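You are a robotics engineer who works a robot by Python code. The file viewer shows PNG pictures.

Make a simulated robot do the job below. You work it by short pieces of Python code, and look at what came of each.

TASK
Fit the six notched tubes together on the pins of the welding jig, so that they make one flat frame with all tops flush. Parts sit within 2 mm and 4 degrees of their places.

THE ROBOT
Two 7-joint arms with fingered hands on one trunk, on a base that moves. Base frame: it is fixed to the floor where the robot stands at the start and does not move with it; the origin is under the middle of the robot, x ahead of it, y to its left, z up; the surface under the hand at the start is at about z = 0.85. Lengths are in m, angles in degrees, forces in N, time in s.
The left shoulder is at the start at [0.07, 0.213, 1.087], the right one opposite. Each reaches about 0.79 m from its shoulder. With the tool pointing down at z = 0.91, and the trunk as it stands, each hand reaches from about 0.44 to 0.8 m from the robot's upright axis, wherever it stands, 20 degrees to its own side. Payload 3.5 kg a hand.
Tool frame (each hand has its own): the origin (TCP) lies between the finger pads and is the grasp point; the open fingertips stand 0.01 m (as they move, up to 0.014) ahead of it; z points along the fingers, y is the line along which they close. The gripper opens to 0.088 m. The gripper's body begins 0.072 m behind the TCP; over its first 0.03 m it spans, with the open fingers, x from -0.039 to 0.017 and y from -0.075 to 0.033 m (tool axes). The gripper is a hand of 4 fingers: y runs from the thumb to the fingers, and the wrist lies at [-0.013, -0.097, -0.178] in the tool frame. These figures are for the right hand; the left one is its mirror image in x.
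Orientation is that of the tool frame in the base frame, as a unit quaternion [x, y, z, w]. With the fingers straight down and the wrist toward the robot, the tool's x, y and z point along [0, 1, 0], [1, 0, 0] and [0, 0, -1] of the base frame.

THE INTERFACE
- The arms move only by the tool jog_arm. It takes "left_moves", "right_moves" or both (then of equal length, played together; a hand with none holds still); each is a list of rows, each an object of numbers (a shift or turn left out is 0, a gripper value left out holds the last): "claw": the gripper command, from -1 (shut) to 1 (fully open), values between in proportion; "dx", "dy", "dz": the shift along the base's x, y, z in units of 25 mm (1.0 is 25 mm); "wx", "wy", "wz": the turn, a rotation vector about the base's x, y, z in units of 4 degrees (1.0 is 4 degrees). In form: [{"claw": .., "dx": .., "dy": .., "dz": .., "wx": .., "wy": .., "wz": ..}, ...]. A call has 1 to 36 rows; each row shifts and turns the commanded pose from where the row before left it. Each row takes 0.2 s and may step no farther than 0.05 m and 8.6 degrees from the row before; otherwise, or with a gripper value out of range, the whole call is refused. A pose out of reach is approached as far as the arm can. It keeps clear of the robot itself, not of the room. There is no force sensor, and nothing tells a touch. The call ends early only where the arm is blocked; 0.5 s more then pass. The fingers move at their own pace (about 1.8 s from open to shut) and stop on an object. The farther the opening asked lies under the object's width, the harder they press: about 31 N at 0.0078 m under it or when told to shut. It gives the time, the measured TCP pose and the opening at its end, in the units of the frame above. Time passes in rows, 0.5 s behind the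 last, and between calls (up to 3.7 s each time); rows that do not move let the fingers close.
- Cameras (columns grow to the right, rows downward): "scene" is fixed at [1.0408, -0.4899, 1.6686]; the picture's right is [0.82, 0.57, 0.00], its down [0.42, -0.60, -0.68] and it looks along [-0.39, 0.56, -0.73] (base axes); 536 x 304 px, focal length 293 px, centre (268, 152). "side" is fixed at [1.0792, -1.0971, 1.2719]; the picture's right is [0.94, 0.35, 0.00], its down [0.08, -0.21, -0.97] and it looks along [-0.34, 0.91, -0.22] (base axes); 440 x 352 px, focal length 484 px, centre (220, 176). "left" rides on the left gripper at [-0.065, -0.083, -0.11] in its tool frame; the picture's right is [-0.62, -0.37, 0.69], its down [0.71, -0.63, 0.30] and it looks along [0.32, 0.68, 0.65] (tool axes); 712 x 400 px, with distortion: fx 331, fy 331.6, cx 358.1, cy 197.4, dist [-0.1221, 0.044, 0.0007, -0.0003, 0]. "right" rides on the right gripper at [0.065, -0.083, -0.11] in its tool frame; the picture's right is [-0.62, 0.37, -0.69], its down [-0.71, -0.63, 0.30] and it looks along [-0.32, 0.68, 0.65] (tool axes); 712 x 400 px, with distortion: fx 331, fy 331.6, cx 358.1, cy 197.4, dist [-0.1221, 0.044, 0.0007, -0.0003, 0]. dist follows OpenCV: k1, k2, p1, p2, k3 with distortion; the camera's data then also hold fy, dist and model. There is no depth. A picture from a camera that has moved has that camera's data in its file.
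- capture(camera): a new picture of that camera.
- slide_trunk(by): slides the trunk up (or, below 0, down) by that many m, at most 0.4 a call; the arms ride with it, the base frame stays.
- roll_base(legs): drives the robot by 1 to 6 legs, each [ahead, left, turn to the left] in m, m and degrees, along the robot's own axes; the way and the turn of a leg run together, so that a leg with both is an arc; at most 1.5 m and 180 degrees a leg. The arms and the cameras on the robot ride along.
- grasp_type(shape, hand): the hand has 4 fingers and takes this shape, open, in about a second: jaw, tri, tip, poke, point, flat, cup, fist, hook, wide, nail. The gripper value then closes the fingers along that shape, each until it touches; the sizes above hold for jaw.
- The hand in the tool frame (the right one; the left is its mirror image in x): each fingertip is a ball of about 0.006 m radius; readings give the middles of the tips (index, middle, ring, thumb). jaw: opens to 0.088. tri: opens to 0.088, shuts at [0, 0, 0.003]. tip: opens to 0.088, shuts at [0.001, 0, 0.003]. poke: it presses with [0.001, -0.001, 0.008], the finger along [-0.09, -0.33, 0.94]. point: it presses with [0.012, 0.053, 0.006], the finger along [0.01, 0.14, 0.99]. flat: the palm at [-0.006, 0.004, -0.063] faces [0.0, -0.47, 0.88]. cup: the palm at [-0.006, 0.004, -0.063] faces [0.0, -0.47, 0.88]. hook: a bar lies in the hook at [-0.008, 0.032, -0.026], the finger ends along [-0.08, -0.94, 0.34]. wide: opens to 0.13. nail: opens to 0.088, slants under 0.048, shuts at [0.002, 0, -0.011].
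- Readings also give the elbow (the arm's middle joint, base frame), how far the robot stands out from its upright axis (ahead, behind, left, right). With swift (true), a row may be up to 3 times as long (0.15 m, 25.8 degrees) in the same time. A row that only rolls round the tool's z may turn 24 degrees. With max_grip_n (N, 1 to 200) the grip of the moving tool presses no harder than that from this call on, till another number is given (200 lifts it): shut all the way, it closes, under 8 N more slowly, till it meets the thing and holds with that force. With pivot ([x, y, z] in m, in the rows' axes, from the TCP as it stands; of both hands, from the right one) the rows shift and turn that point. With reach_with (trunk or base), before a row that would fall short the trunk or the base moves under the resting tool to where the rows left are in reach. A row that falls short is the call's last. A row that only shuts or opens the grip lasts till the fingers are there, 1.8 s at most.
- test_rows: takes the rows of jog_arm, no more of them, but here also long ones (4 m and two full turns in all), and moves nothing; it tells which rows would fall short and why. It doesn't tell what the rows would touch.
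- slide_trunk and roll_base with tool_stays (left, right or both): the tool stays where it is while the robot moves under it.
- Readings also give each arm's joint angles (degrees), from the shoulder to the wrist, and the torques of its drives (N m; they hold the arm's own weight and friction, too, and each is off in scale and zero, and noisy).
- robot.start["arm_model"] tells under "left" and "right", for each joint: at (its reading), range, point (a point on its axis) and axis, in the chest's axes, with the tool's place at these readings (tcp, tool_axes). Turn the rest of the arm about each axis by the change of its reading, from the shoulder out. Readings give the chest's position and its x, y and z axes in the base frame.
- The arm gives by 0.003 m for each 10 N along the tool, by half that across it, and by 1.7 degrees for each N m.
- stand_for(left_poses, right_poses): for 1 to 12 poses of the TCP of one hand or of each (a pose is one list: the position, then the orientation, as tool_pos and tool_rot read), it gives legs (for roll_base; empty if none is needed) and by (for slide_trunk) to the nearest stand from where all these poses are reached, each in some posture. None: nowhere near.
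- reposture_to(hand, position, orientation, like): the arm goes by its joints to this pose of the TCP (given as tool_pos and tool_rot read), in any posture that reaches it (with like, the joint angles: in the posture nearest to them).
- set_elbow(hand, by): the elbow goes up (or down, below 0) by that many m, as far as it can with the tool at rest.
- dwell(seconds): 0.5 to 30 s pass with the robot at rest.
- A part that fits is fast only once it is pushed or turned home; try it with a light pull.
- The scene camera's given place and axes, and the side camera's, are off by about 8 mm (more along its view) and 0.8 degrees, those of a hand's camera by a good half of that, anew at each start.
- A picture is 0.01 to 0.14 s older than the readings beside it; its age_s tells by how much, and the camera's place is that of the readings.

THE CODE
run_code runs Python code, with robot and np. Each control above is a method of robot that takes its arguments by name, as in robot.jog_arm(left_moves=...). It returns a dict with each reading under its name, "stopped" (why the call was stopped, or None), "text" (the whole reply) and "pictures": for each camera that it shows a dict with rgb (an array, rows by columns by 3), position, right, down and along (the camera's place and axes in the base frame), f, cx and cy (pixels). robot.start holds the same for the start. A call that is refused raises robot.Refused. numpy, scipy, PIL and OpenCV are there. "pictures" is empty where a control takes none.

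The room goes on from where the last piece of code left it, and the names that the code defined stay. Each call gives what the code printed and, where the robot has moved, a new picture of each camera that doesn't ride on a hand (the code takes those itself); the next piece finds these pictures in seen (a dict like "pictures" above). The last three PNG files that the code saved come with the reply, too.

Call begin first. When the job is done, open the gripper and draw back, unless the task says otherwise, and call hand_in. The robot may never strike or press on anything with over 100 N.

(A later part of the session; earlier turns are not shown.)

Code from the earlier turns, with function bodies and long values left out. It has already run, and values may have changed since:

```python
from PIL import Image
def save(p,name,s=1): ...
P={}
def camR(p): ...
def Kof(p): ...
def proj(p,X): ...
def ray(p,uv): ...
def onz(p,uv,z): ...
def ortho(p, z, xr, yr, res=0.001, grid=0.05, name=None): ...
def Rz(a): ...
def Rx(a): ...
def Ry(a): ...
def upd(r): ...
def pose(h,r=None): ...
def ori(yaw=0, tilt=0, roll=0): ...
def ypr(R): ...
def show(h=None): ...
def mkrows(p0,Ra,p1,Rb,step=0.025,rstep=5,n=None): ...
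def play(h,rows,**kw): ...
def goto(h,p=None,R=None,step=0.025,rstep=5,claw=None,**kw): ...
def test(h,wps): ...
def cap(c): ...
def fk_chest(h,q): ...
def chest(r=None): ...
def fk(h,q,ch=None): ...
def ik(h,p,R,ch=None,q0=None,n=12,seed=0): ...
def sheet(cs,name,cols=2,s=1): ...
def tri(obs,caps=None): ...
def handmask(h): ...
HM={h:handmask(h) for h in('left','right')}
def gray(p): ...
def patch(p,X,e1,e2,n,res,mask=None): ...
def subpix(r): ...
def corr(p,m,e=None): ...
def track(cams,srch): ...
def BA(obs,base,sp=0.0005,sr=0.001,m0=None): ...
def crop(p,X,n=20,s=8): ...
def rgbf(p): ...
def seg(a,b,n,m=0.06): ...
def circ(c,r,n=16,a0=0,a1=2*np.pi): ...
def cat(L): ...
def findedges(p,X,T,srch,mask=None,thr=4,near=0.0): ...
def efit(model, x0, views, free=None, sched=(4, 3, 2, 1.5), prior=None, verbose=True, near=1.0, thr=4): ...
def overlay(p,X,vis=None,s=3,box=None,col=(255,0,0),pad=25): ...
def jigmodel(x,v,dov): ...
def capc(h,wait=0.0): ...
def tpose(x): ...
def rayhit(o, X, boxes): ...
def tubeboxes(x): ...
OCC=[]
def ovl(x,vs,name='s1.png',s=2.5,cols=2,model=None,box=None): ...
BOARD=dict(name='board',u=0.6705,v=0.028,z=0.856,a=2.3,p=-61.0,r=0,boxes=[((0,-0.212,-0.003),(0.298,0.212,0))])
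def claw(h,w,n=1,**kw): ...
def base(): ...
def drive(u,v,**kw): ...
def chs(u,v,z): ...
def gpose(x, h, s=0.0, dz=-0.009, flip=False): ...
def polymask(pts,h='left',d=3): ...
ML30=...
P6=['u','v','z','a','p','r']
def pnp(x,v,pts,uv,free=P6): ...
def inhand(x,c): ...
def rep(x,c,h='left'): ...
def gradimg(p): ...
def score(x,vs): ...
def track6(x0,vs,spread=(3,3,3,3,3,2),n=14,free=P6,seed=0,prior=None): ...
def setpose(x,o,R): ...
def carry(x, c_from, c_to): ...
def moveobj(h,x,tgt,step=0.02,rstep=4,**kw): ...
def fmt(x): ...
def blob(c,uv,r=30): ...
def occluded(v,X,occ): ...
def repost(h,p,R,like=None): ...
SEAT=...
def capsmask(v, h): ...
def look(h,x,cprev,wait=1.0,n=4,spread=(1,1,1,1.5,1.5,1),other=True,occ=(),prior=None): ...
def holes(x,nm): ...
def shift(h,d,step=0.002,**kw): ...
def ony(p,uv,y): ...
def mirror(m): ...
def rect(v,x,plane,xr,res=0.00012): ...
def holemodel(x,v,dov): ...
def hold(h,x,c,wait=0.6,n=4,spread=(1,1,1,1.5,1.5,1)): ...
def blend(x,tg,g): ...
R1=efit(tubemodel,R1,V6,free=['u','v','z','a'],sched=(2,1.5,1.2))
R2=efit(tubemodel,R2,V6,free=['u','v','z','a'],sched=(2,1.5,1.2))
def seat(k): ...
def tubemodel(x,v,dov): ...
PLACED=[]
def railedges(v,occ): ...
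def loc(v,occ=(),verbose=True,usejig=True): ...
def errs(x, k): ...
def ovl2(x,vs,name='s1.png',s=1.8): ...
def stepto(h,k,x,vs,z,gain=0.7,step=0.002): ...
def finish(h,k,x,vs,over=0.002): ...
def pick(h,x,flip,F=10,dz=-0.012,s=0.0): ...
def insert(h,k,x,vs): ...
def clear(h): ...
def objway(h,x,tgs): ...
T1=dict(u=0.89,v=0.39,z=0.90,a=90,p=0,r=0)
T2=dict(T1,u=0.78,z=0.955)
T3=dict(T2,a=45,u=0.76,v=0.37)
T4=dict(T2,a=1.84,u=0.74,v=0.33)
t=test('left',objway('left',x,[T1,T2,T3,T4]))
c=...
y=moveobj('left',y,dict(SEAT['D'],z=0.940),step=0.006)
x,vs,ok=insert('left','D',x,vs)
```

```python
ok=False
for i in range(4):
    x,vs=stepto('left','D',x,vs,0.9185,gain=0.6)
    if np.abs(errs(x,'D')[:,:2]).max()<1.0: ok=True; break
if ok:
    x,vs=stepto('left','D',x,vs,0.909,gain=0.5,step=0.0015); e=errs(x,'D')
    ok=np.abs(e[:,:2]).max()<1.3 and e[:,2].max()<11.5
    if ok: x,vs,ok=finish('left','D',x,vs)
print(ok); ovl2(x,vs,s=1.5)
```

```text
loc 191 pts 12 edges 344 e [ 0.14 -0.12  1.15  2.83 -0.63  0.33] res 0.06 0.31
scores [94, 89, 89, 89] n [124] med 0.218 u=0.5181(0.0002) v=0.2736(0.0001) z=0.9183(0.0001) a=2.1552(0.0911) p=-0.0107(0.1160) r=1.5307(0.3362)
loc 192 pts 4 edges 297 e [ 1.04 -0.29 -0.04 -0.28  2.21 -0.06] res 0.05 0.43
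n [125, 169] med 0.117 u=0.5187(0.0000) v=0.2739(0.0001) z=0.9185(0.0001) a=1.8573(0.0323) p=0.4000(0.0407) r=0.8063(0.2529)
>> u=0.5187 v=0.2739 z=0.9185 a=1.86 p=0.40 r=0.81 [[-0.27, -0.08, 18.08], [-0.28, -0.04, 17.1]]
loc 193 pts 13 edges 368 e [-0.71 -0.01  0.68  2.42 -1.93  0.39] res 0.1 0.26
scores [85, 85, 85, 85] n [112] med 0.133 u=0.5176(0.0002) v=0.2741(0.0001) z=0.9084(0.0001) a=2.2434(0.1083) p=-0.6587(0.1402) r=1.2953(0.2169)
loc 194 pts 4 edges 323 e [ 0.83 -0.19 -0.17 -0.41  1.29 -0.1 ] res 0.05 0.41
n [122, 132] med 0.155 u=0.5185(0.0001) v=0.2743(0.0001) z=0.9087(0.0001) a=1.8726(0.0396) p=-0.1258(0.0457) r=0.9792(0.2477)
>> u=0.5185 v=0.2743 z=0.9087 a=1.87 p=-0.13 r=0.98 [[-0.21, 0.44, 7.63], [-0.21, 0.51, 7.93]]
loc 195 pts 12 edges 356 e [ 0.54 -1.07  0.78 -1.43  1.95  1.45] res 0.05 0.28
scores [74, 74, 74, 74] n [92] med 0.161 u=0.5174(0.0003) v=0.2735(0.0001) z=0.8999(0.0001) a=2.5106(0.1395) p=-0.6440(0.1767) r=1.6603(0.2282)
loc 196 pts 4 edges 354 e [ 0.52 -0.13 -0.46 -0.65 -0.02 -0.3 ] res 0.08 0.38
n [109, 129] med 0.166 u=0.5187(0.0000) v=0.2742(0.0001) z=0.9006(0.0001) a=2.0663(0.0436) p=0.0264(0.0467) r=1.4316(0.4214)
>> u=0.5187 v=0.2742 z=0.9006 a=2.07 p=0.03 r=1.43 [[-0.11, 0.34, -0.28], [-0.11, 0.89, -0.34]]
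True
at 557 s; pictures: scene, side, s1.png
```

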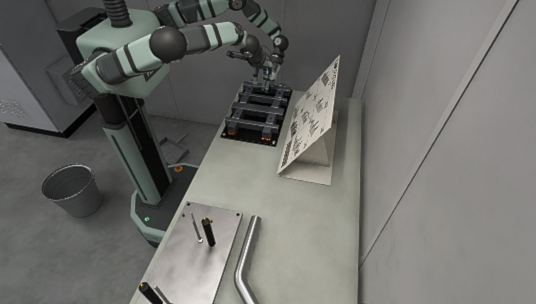

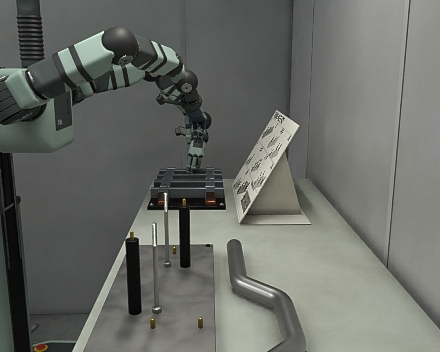

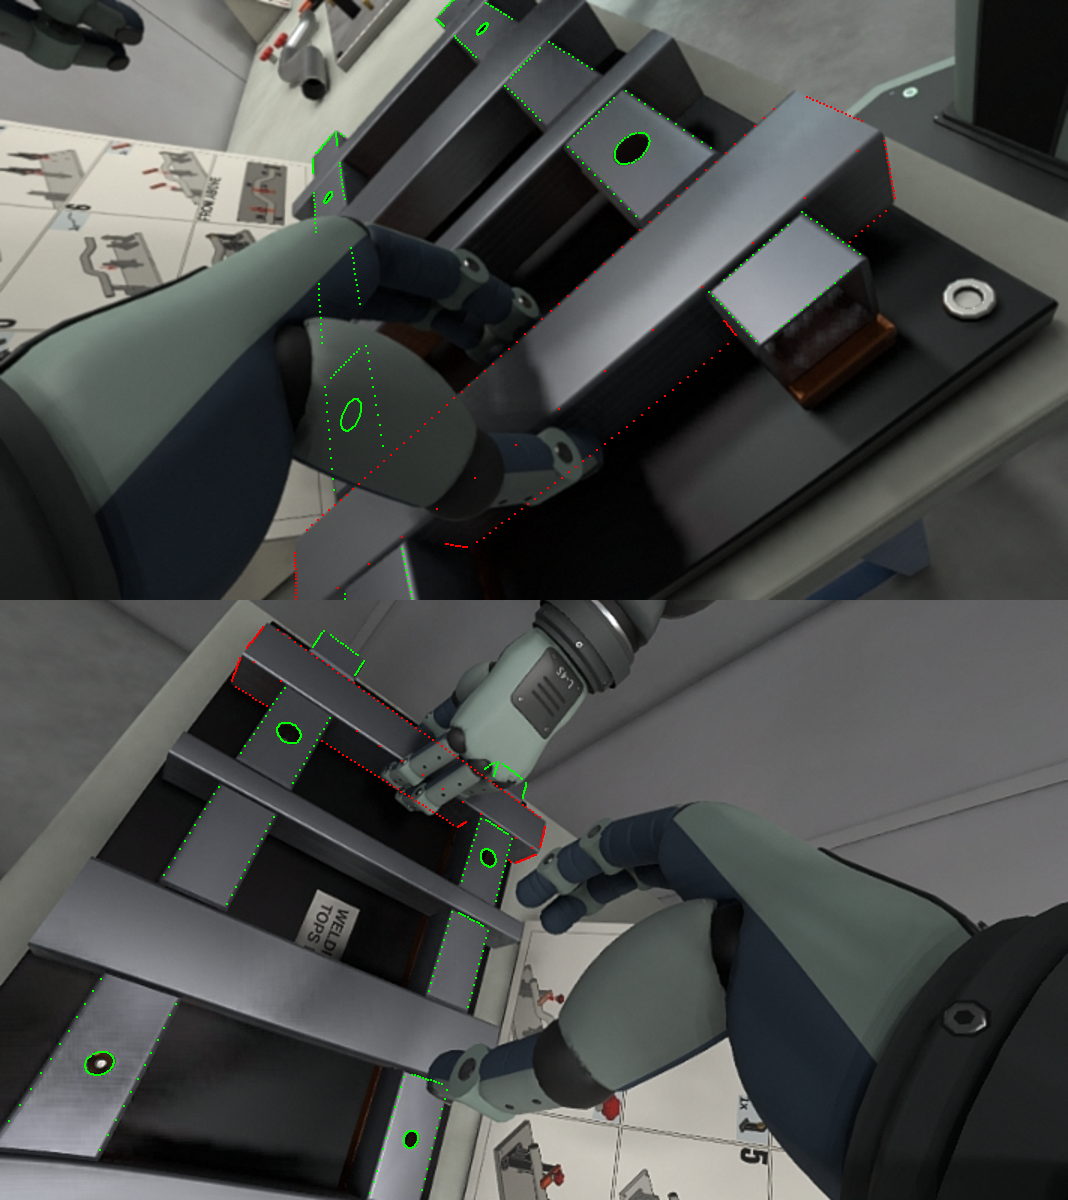

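```python
claw('left',0.05,1); shift('left',[0,0,0.07],0.012)
TD=x; PLACED.append(TD)
goto('left',[0.50,0.42,1.08],ori(-70,5))
V9=[]
for p,R in [([0.52,0.10,1.04],ori(30,22)),([0.53,0.0,1.02],ori(70,15)),([0.52,-0.10,0.96],ori(75,-5))]:
    goto('right',p,R); a=capc('right',0.5); a['mask']=HM['right']; V9.append(loc(a,PLACED))
goto('right',[0.46,-0.30,1.15],ori(15,10))
for p,R in [([0.53,0.28,1.02],ori(-70,15)),([0.52,0.18,1.05],ori(-30,22)),([0.50,0.15,0.99],ori(-15,0))]:
    goto('left',p,R); a=capc('left',0.5); a['mask']=HM['left']|ML30; V9.append(loc(a,PLACED))
OCC[:]=[BOARD,R1,R2]+PLACED
for t_ in PLACED:
    y=efit(tubemodel,dict(t_,r=0),V9,free=P6,sched=(2,1.5,1.2),verbose=False); print(y['name'],fmt(y),errs(y,y['name']).round(2).tolist())
for t_,nm in ((R1,'f'),(R2,'n')):
    y=efit(tubemodel,t_,V9,free=P6[:5],sched=(2,1.5,1.2),verbose=False); print(y['name'],fmt(y),holes(y,nm))
sheet(V9,'s1.png')
```

```text
loc 197 pts 21 edges 405 e [ 0.64 -0.96  0.14  0.85  0.94 -0.01] res 0.06 0.28
loc 198 pts 7 edges 370 e [1.28 0.11 1.19 0.46 1.23 0.15] res 0.08 0.32
loc 199 pts 11 edges 283 e [ 0.23 -0.71 -0.65  2.   -1.85 -0.1 ] res 0.08 0.33
loc 200 pts 46 edges 365 e [ 0.24 -0.69  0.92 -0.14  0.79 -0.28] res 0.05 0.32
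loc 201 pts 28 edges 405 e [ 1.27  0.01  0.07 -0.18  1.39  1.53] res 0.04 0.32
loc 202 pts 31 edges 275 e [ 0.82  0.51  2.01 -0.12  2.23  1.93] res 0.06 0.32
A u=0.5215 v=0.1942 z=0.9008 a=2.05 p=0.01 r=1.25 [[0.45, -0.19, -0.12], [0.45, 0.31, -0.16]]
B u=0.5268 v=0.0150 z=0.9008 a=1.64 p=-0.11 r=-0.39 [[-0.01, 0.48, -0.25], [-0.01, -0.01, 0.03]]
C u=0.5240 v=0.1101 z=0.9008 a=-178.11 p=0.15 r=1.36 [[0.03, -0.02, 0.08], [0.03, 0.1, -0.29]]
D u=0.5186 v=0.2750 z=0.9004 a=1.94 p=-0.12 r=-0.56 [[-0.1, 0.19, -0.66], [-0.1, 0.44, -0.38]]
R1 u=0.5927 v=0.1417 z=0.9008 a=91.90 p=-0.01 r=0.00 {'b': array([-0.68, -0.2 , -0.03]), 's': array([-0.43, -0.27, -0.07])}
R2 u=0.4529 v=0.1373 z=0.9011 a=91.83 p=-0.05 r=0.00 {'b': array([-0.16,  0.07,  0.32]), 's': array([-0.36,  0.1 ,  0.18])}
at 582 s; pictures: scene, side, s1.png
```

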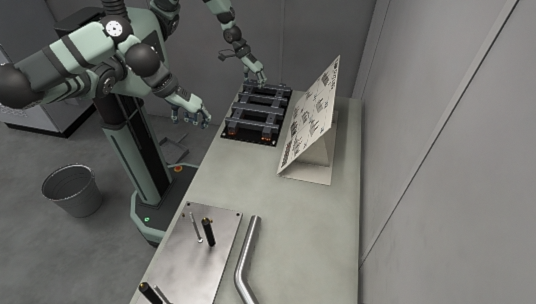

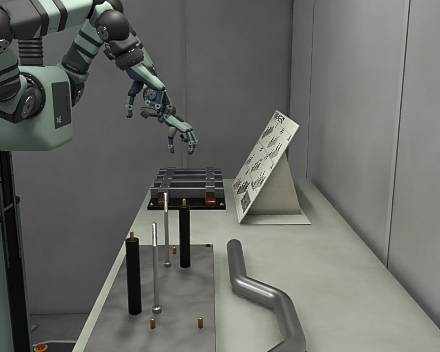

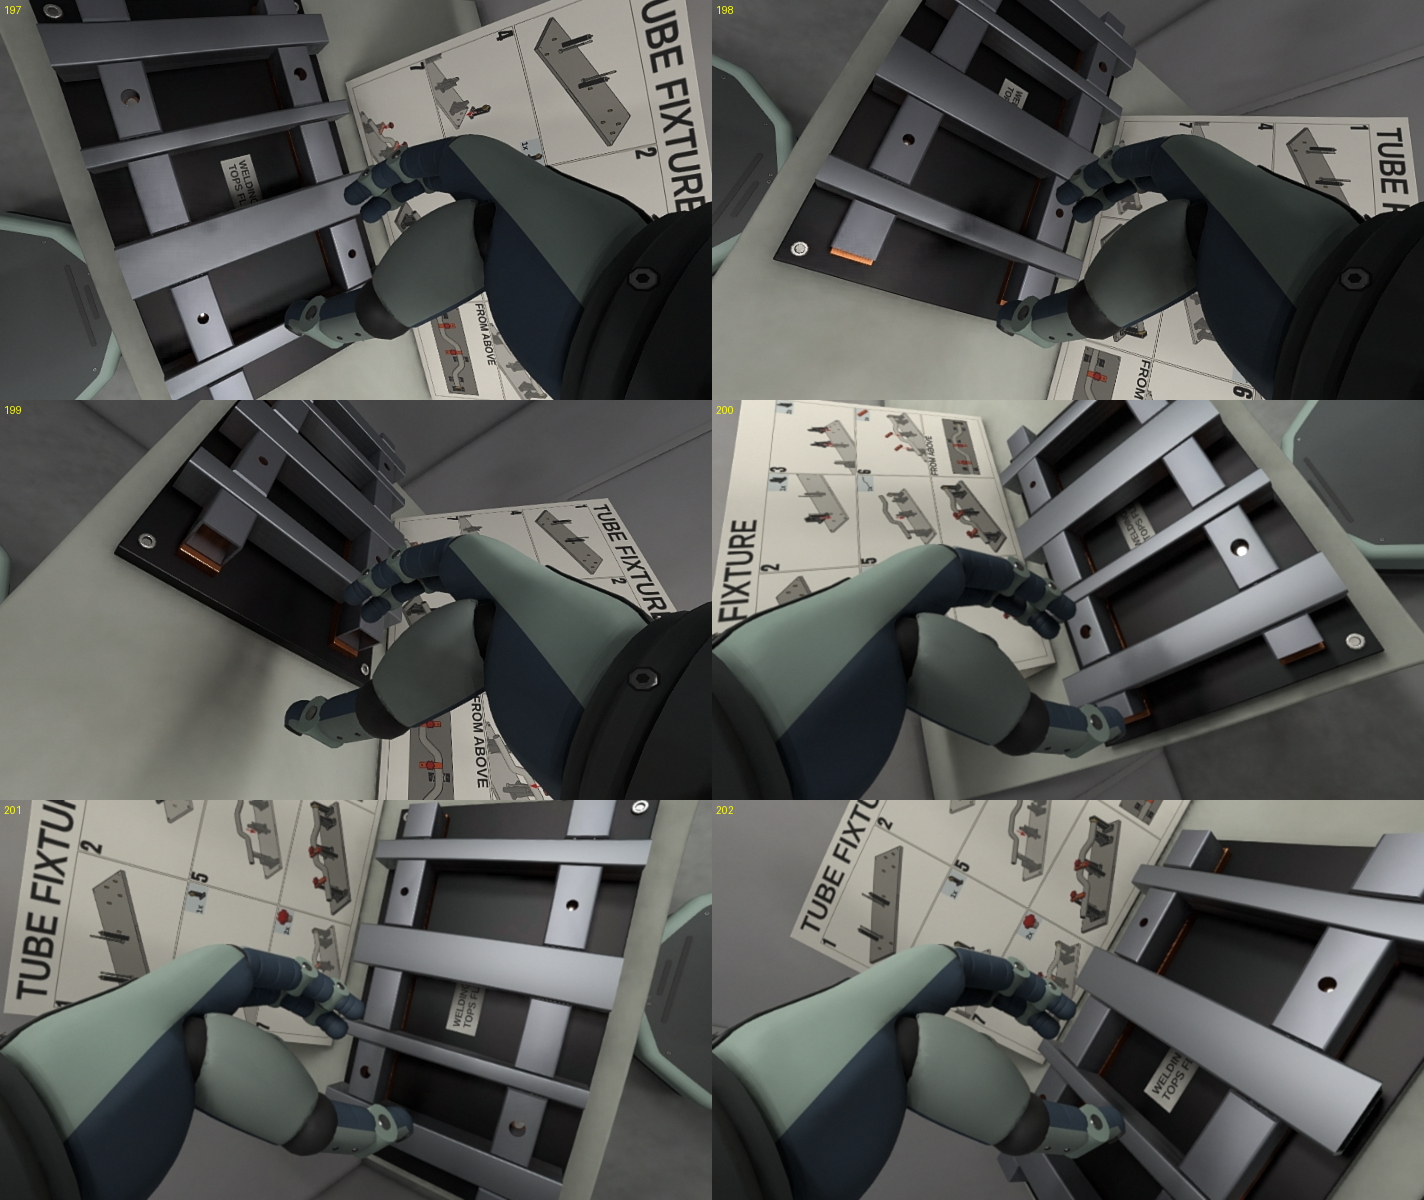

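```python
goto('left',[0.47,0.22,1.10],ori(-15,10)); goto('left',[0.42,0.36,1.15],ori(-10,10))
claw('left',0.088,1); claw('right',0.088,1)
drive(-0.04,-0.04); upd(robot.dwell(seconds=2)); show()
s1=cap('scene'); s2=cap('side')
def pair(a,b,box,s):
    return [Image.fromarray(c['rgb'].astype(np.uint8)).crop(box).resize((int((box[2]-box[0])*s),int((box[3]-box[1])*s)),Image.LANCZOS) for c in(a,b)]
sheet(pair(P['scene'],s1,(20,40,380,304),2.2),'s1.png'); sheet(pair(P['side'],s2,(100,100,380,352),2.8),'s2.png')
```

```text
left [0.3363 0.3275 1.15  ] ypr [-10.15  10.11  -0.11] w 0.082 q [168.0, -5.1, -54.4, 119.6, -45.2, -33.3, -28.4] elb [0.107 0.169 1.474]
right [ 0.3758 -0.3285  1.1507] ypr [15.01  9.9  -0.11] w 0.0807 q [155.8, 60.5, 57.4, 116.0, 78.8, -21.8, -50.9] elb [ 0.11  -0.499  1.332]
base [-0.0422 -0.0421] -0.1999999999999993 chest z 1.1882 t 600.9
at 601 s; pictures: scene, side, s1.png, s2.png
```

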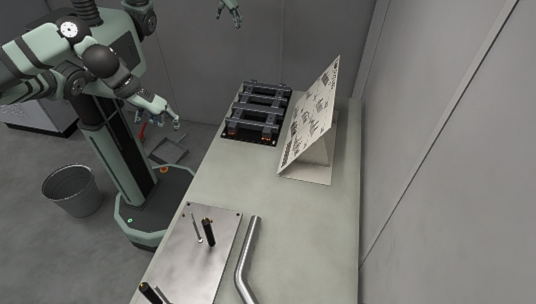

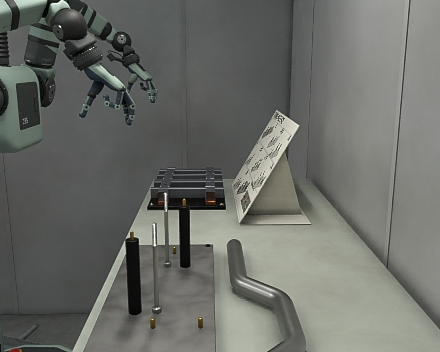

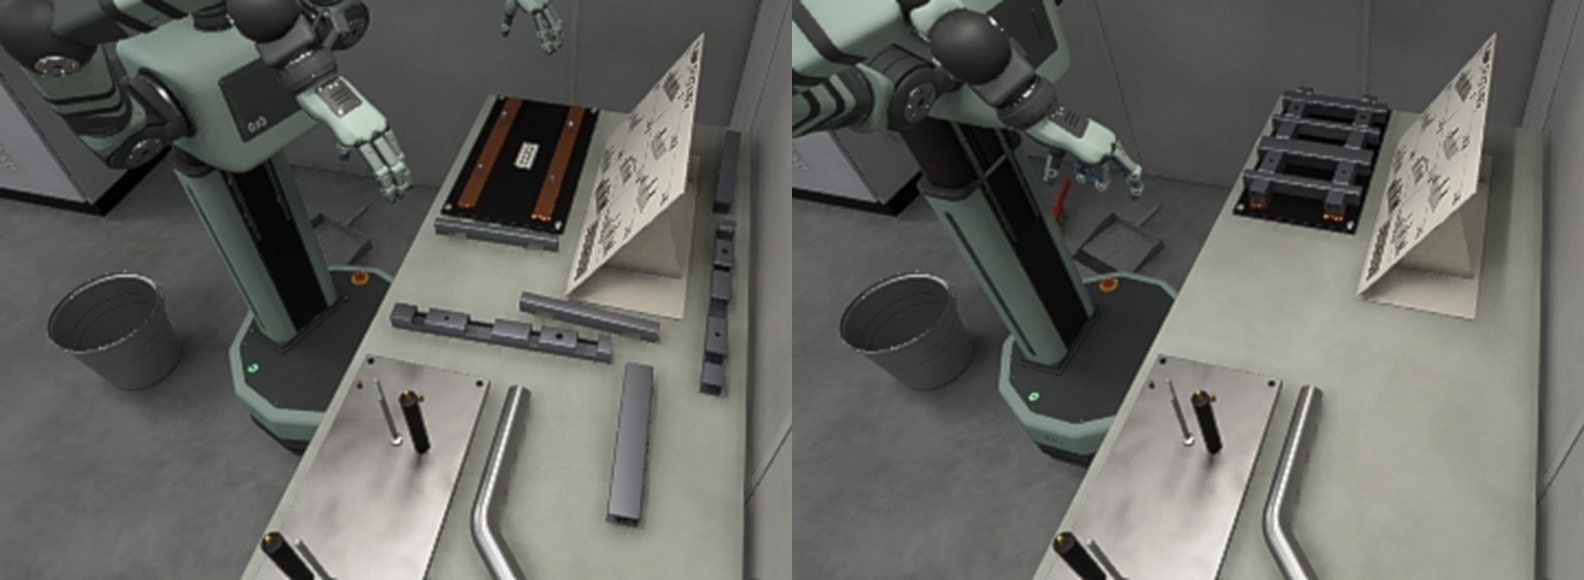

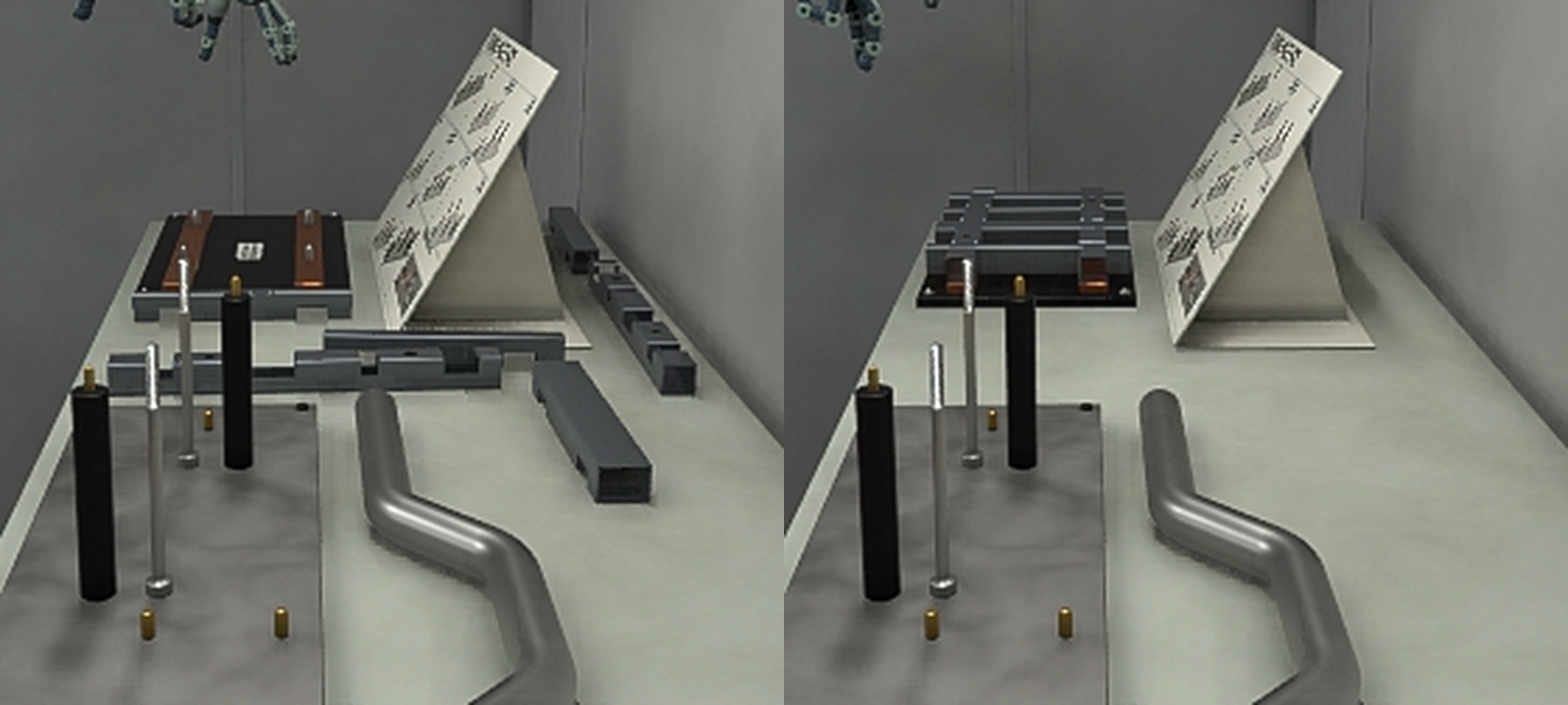

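Request:
hand_in()

```text
Handed in.
```

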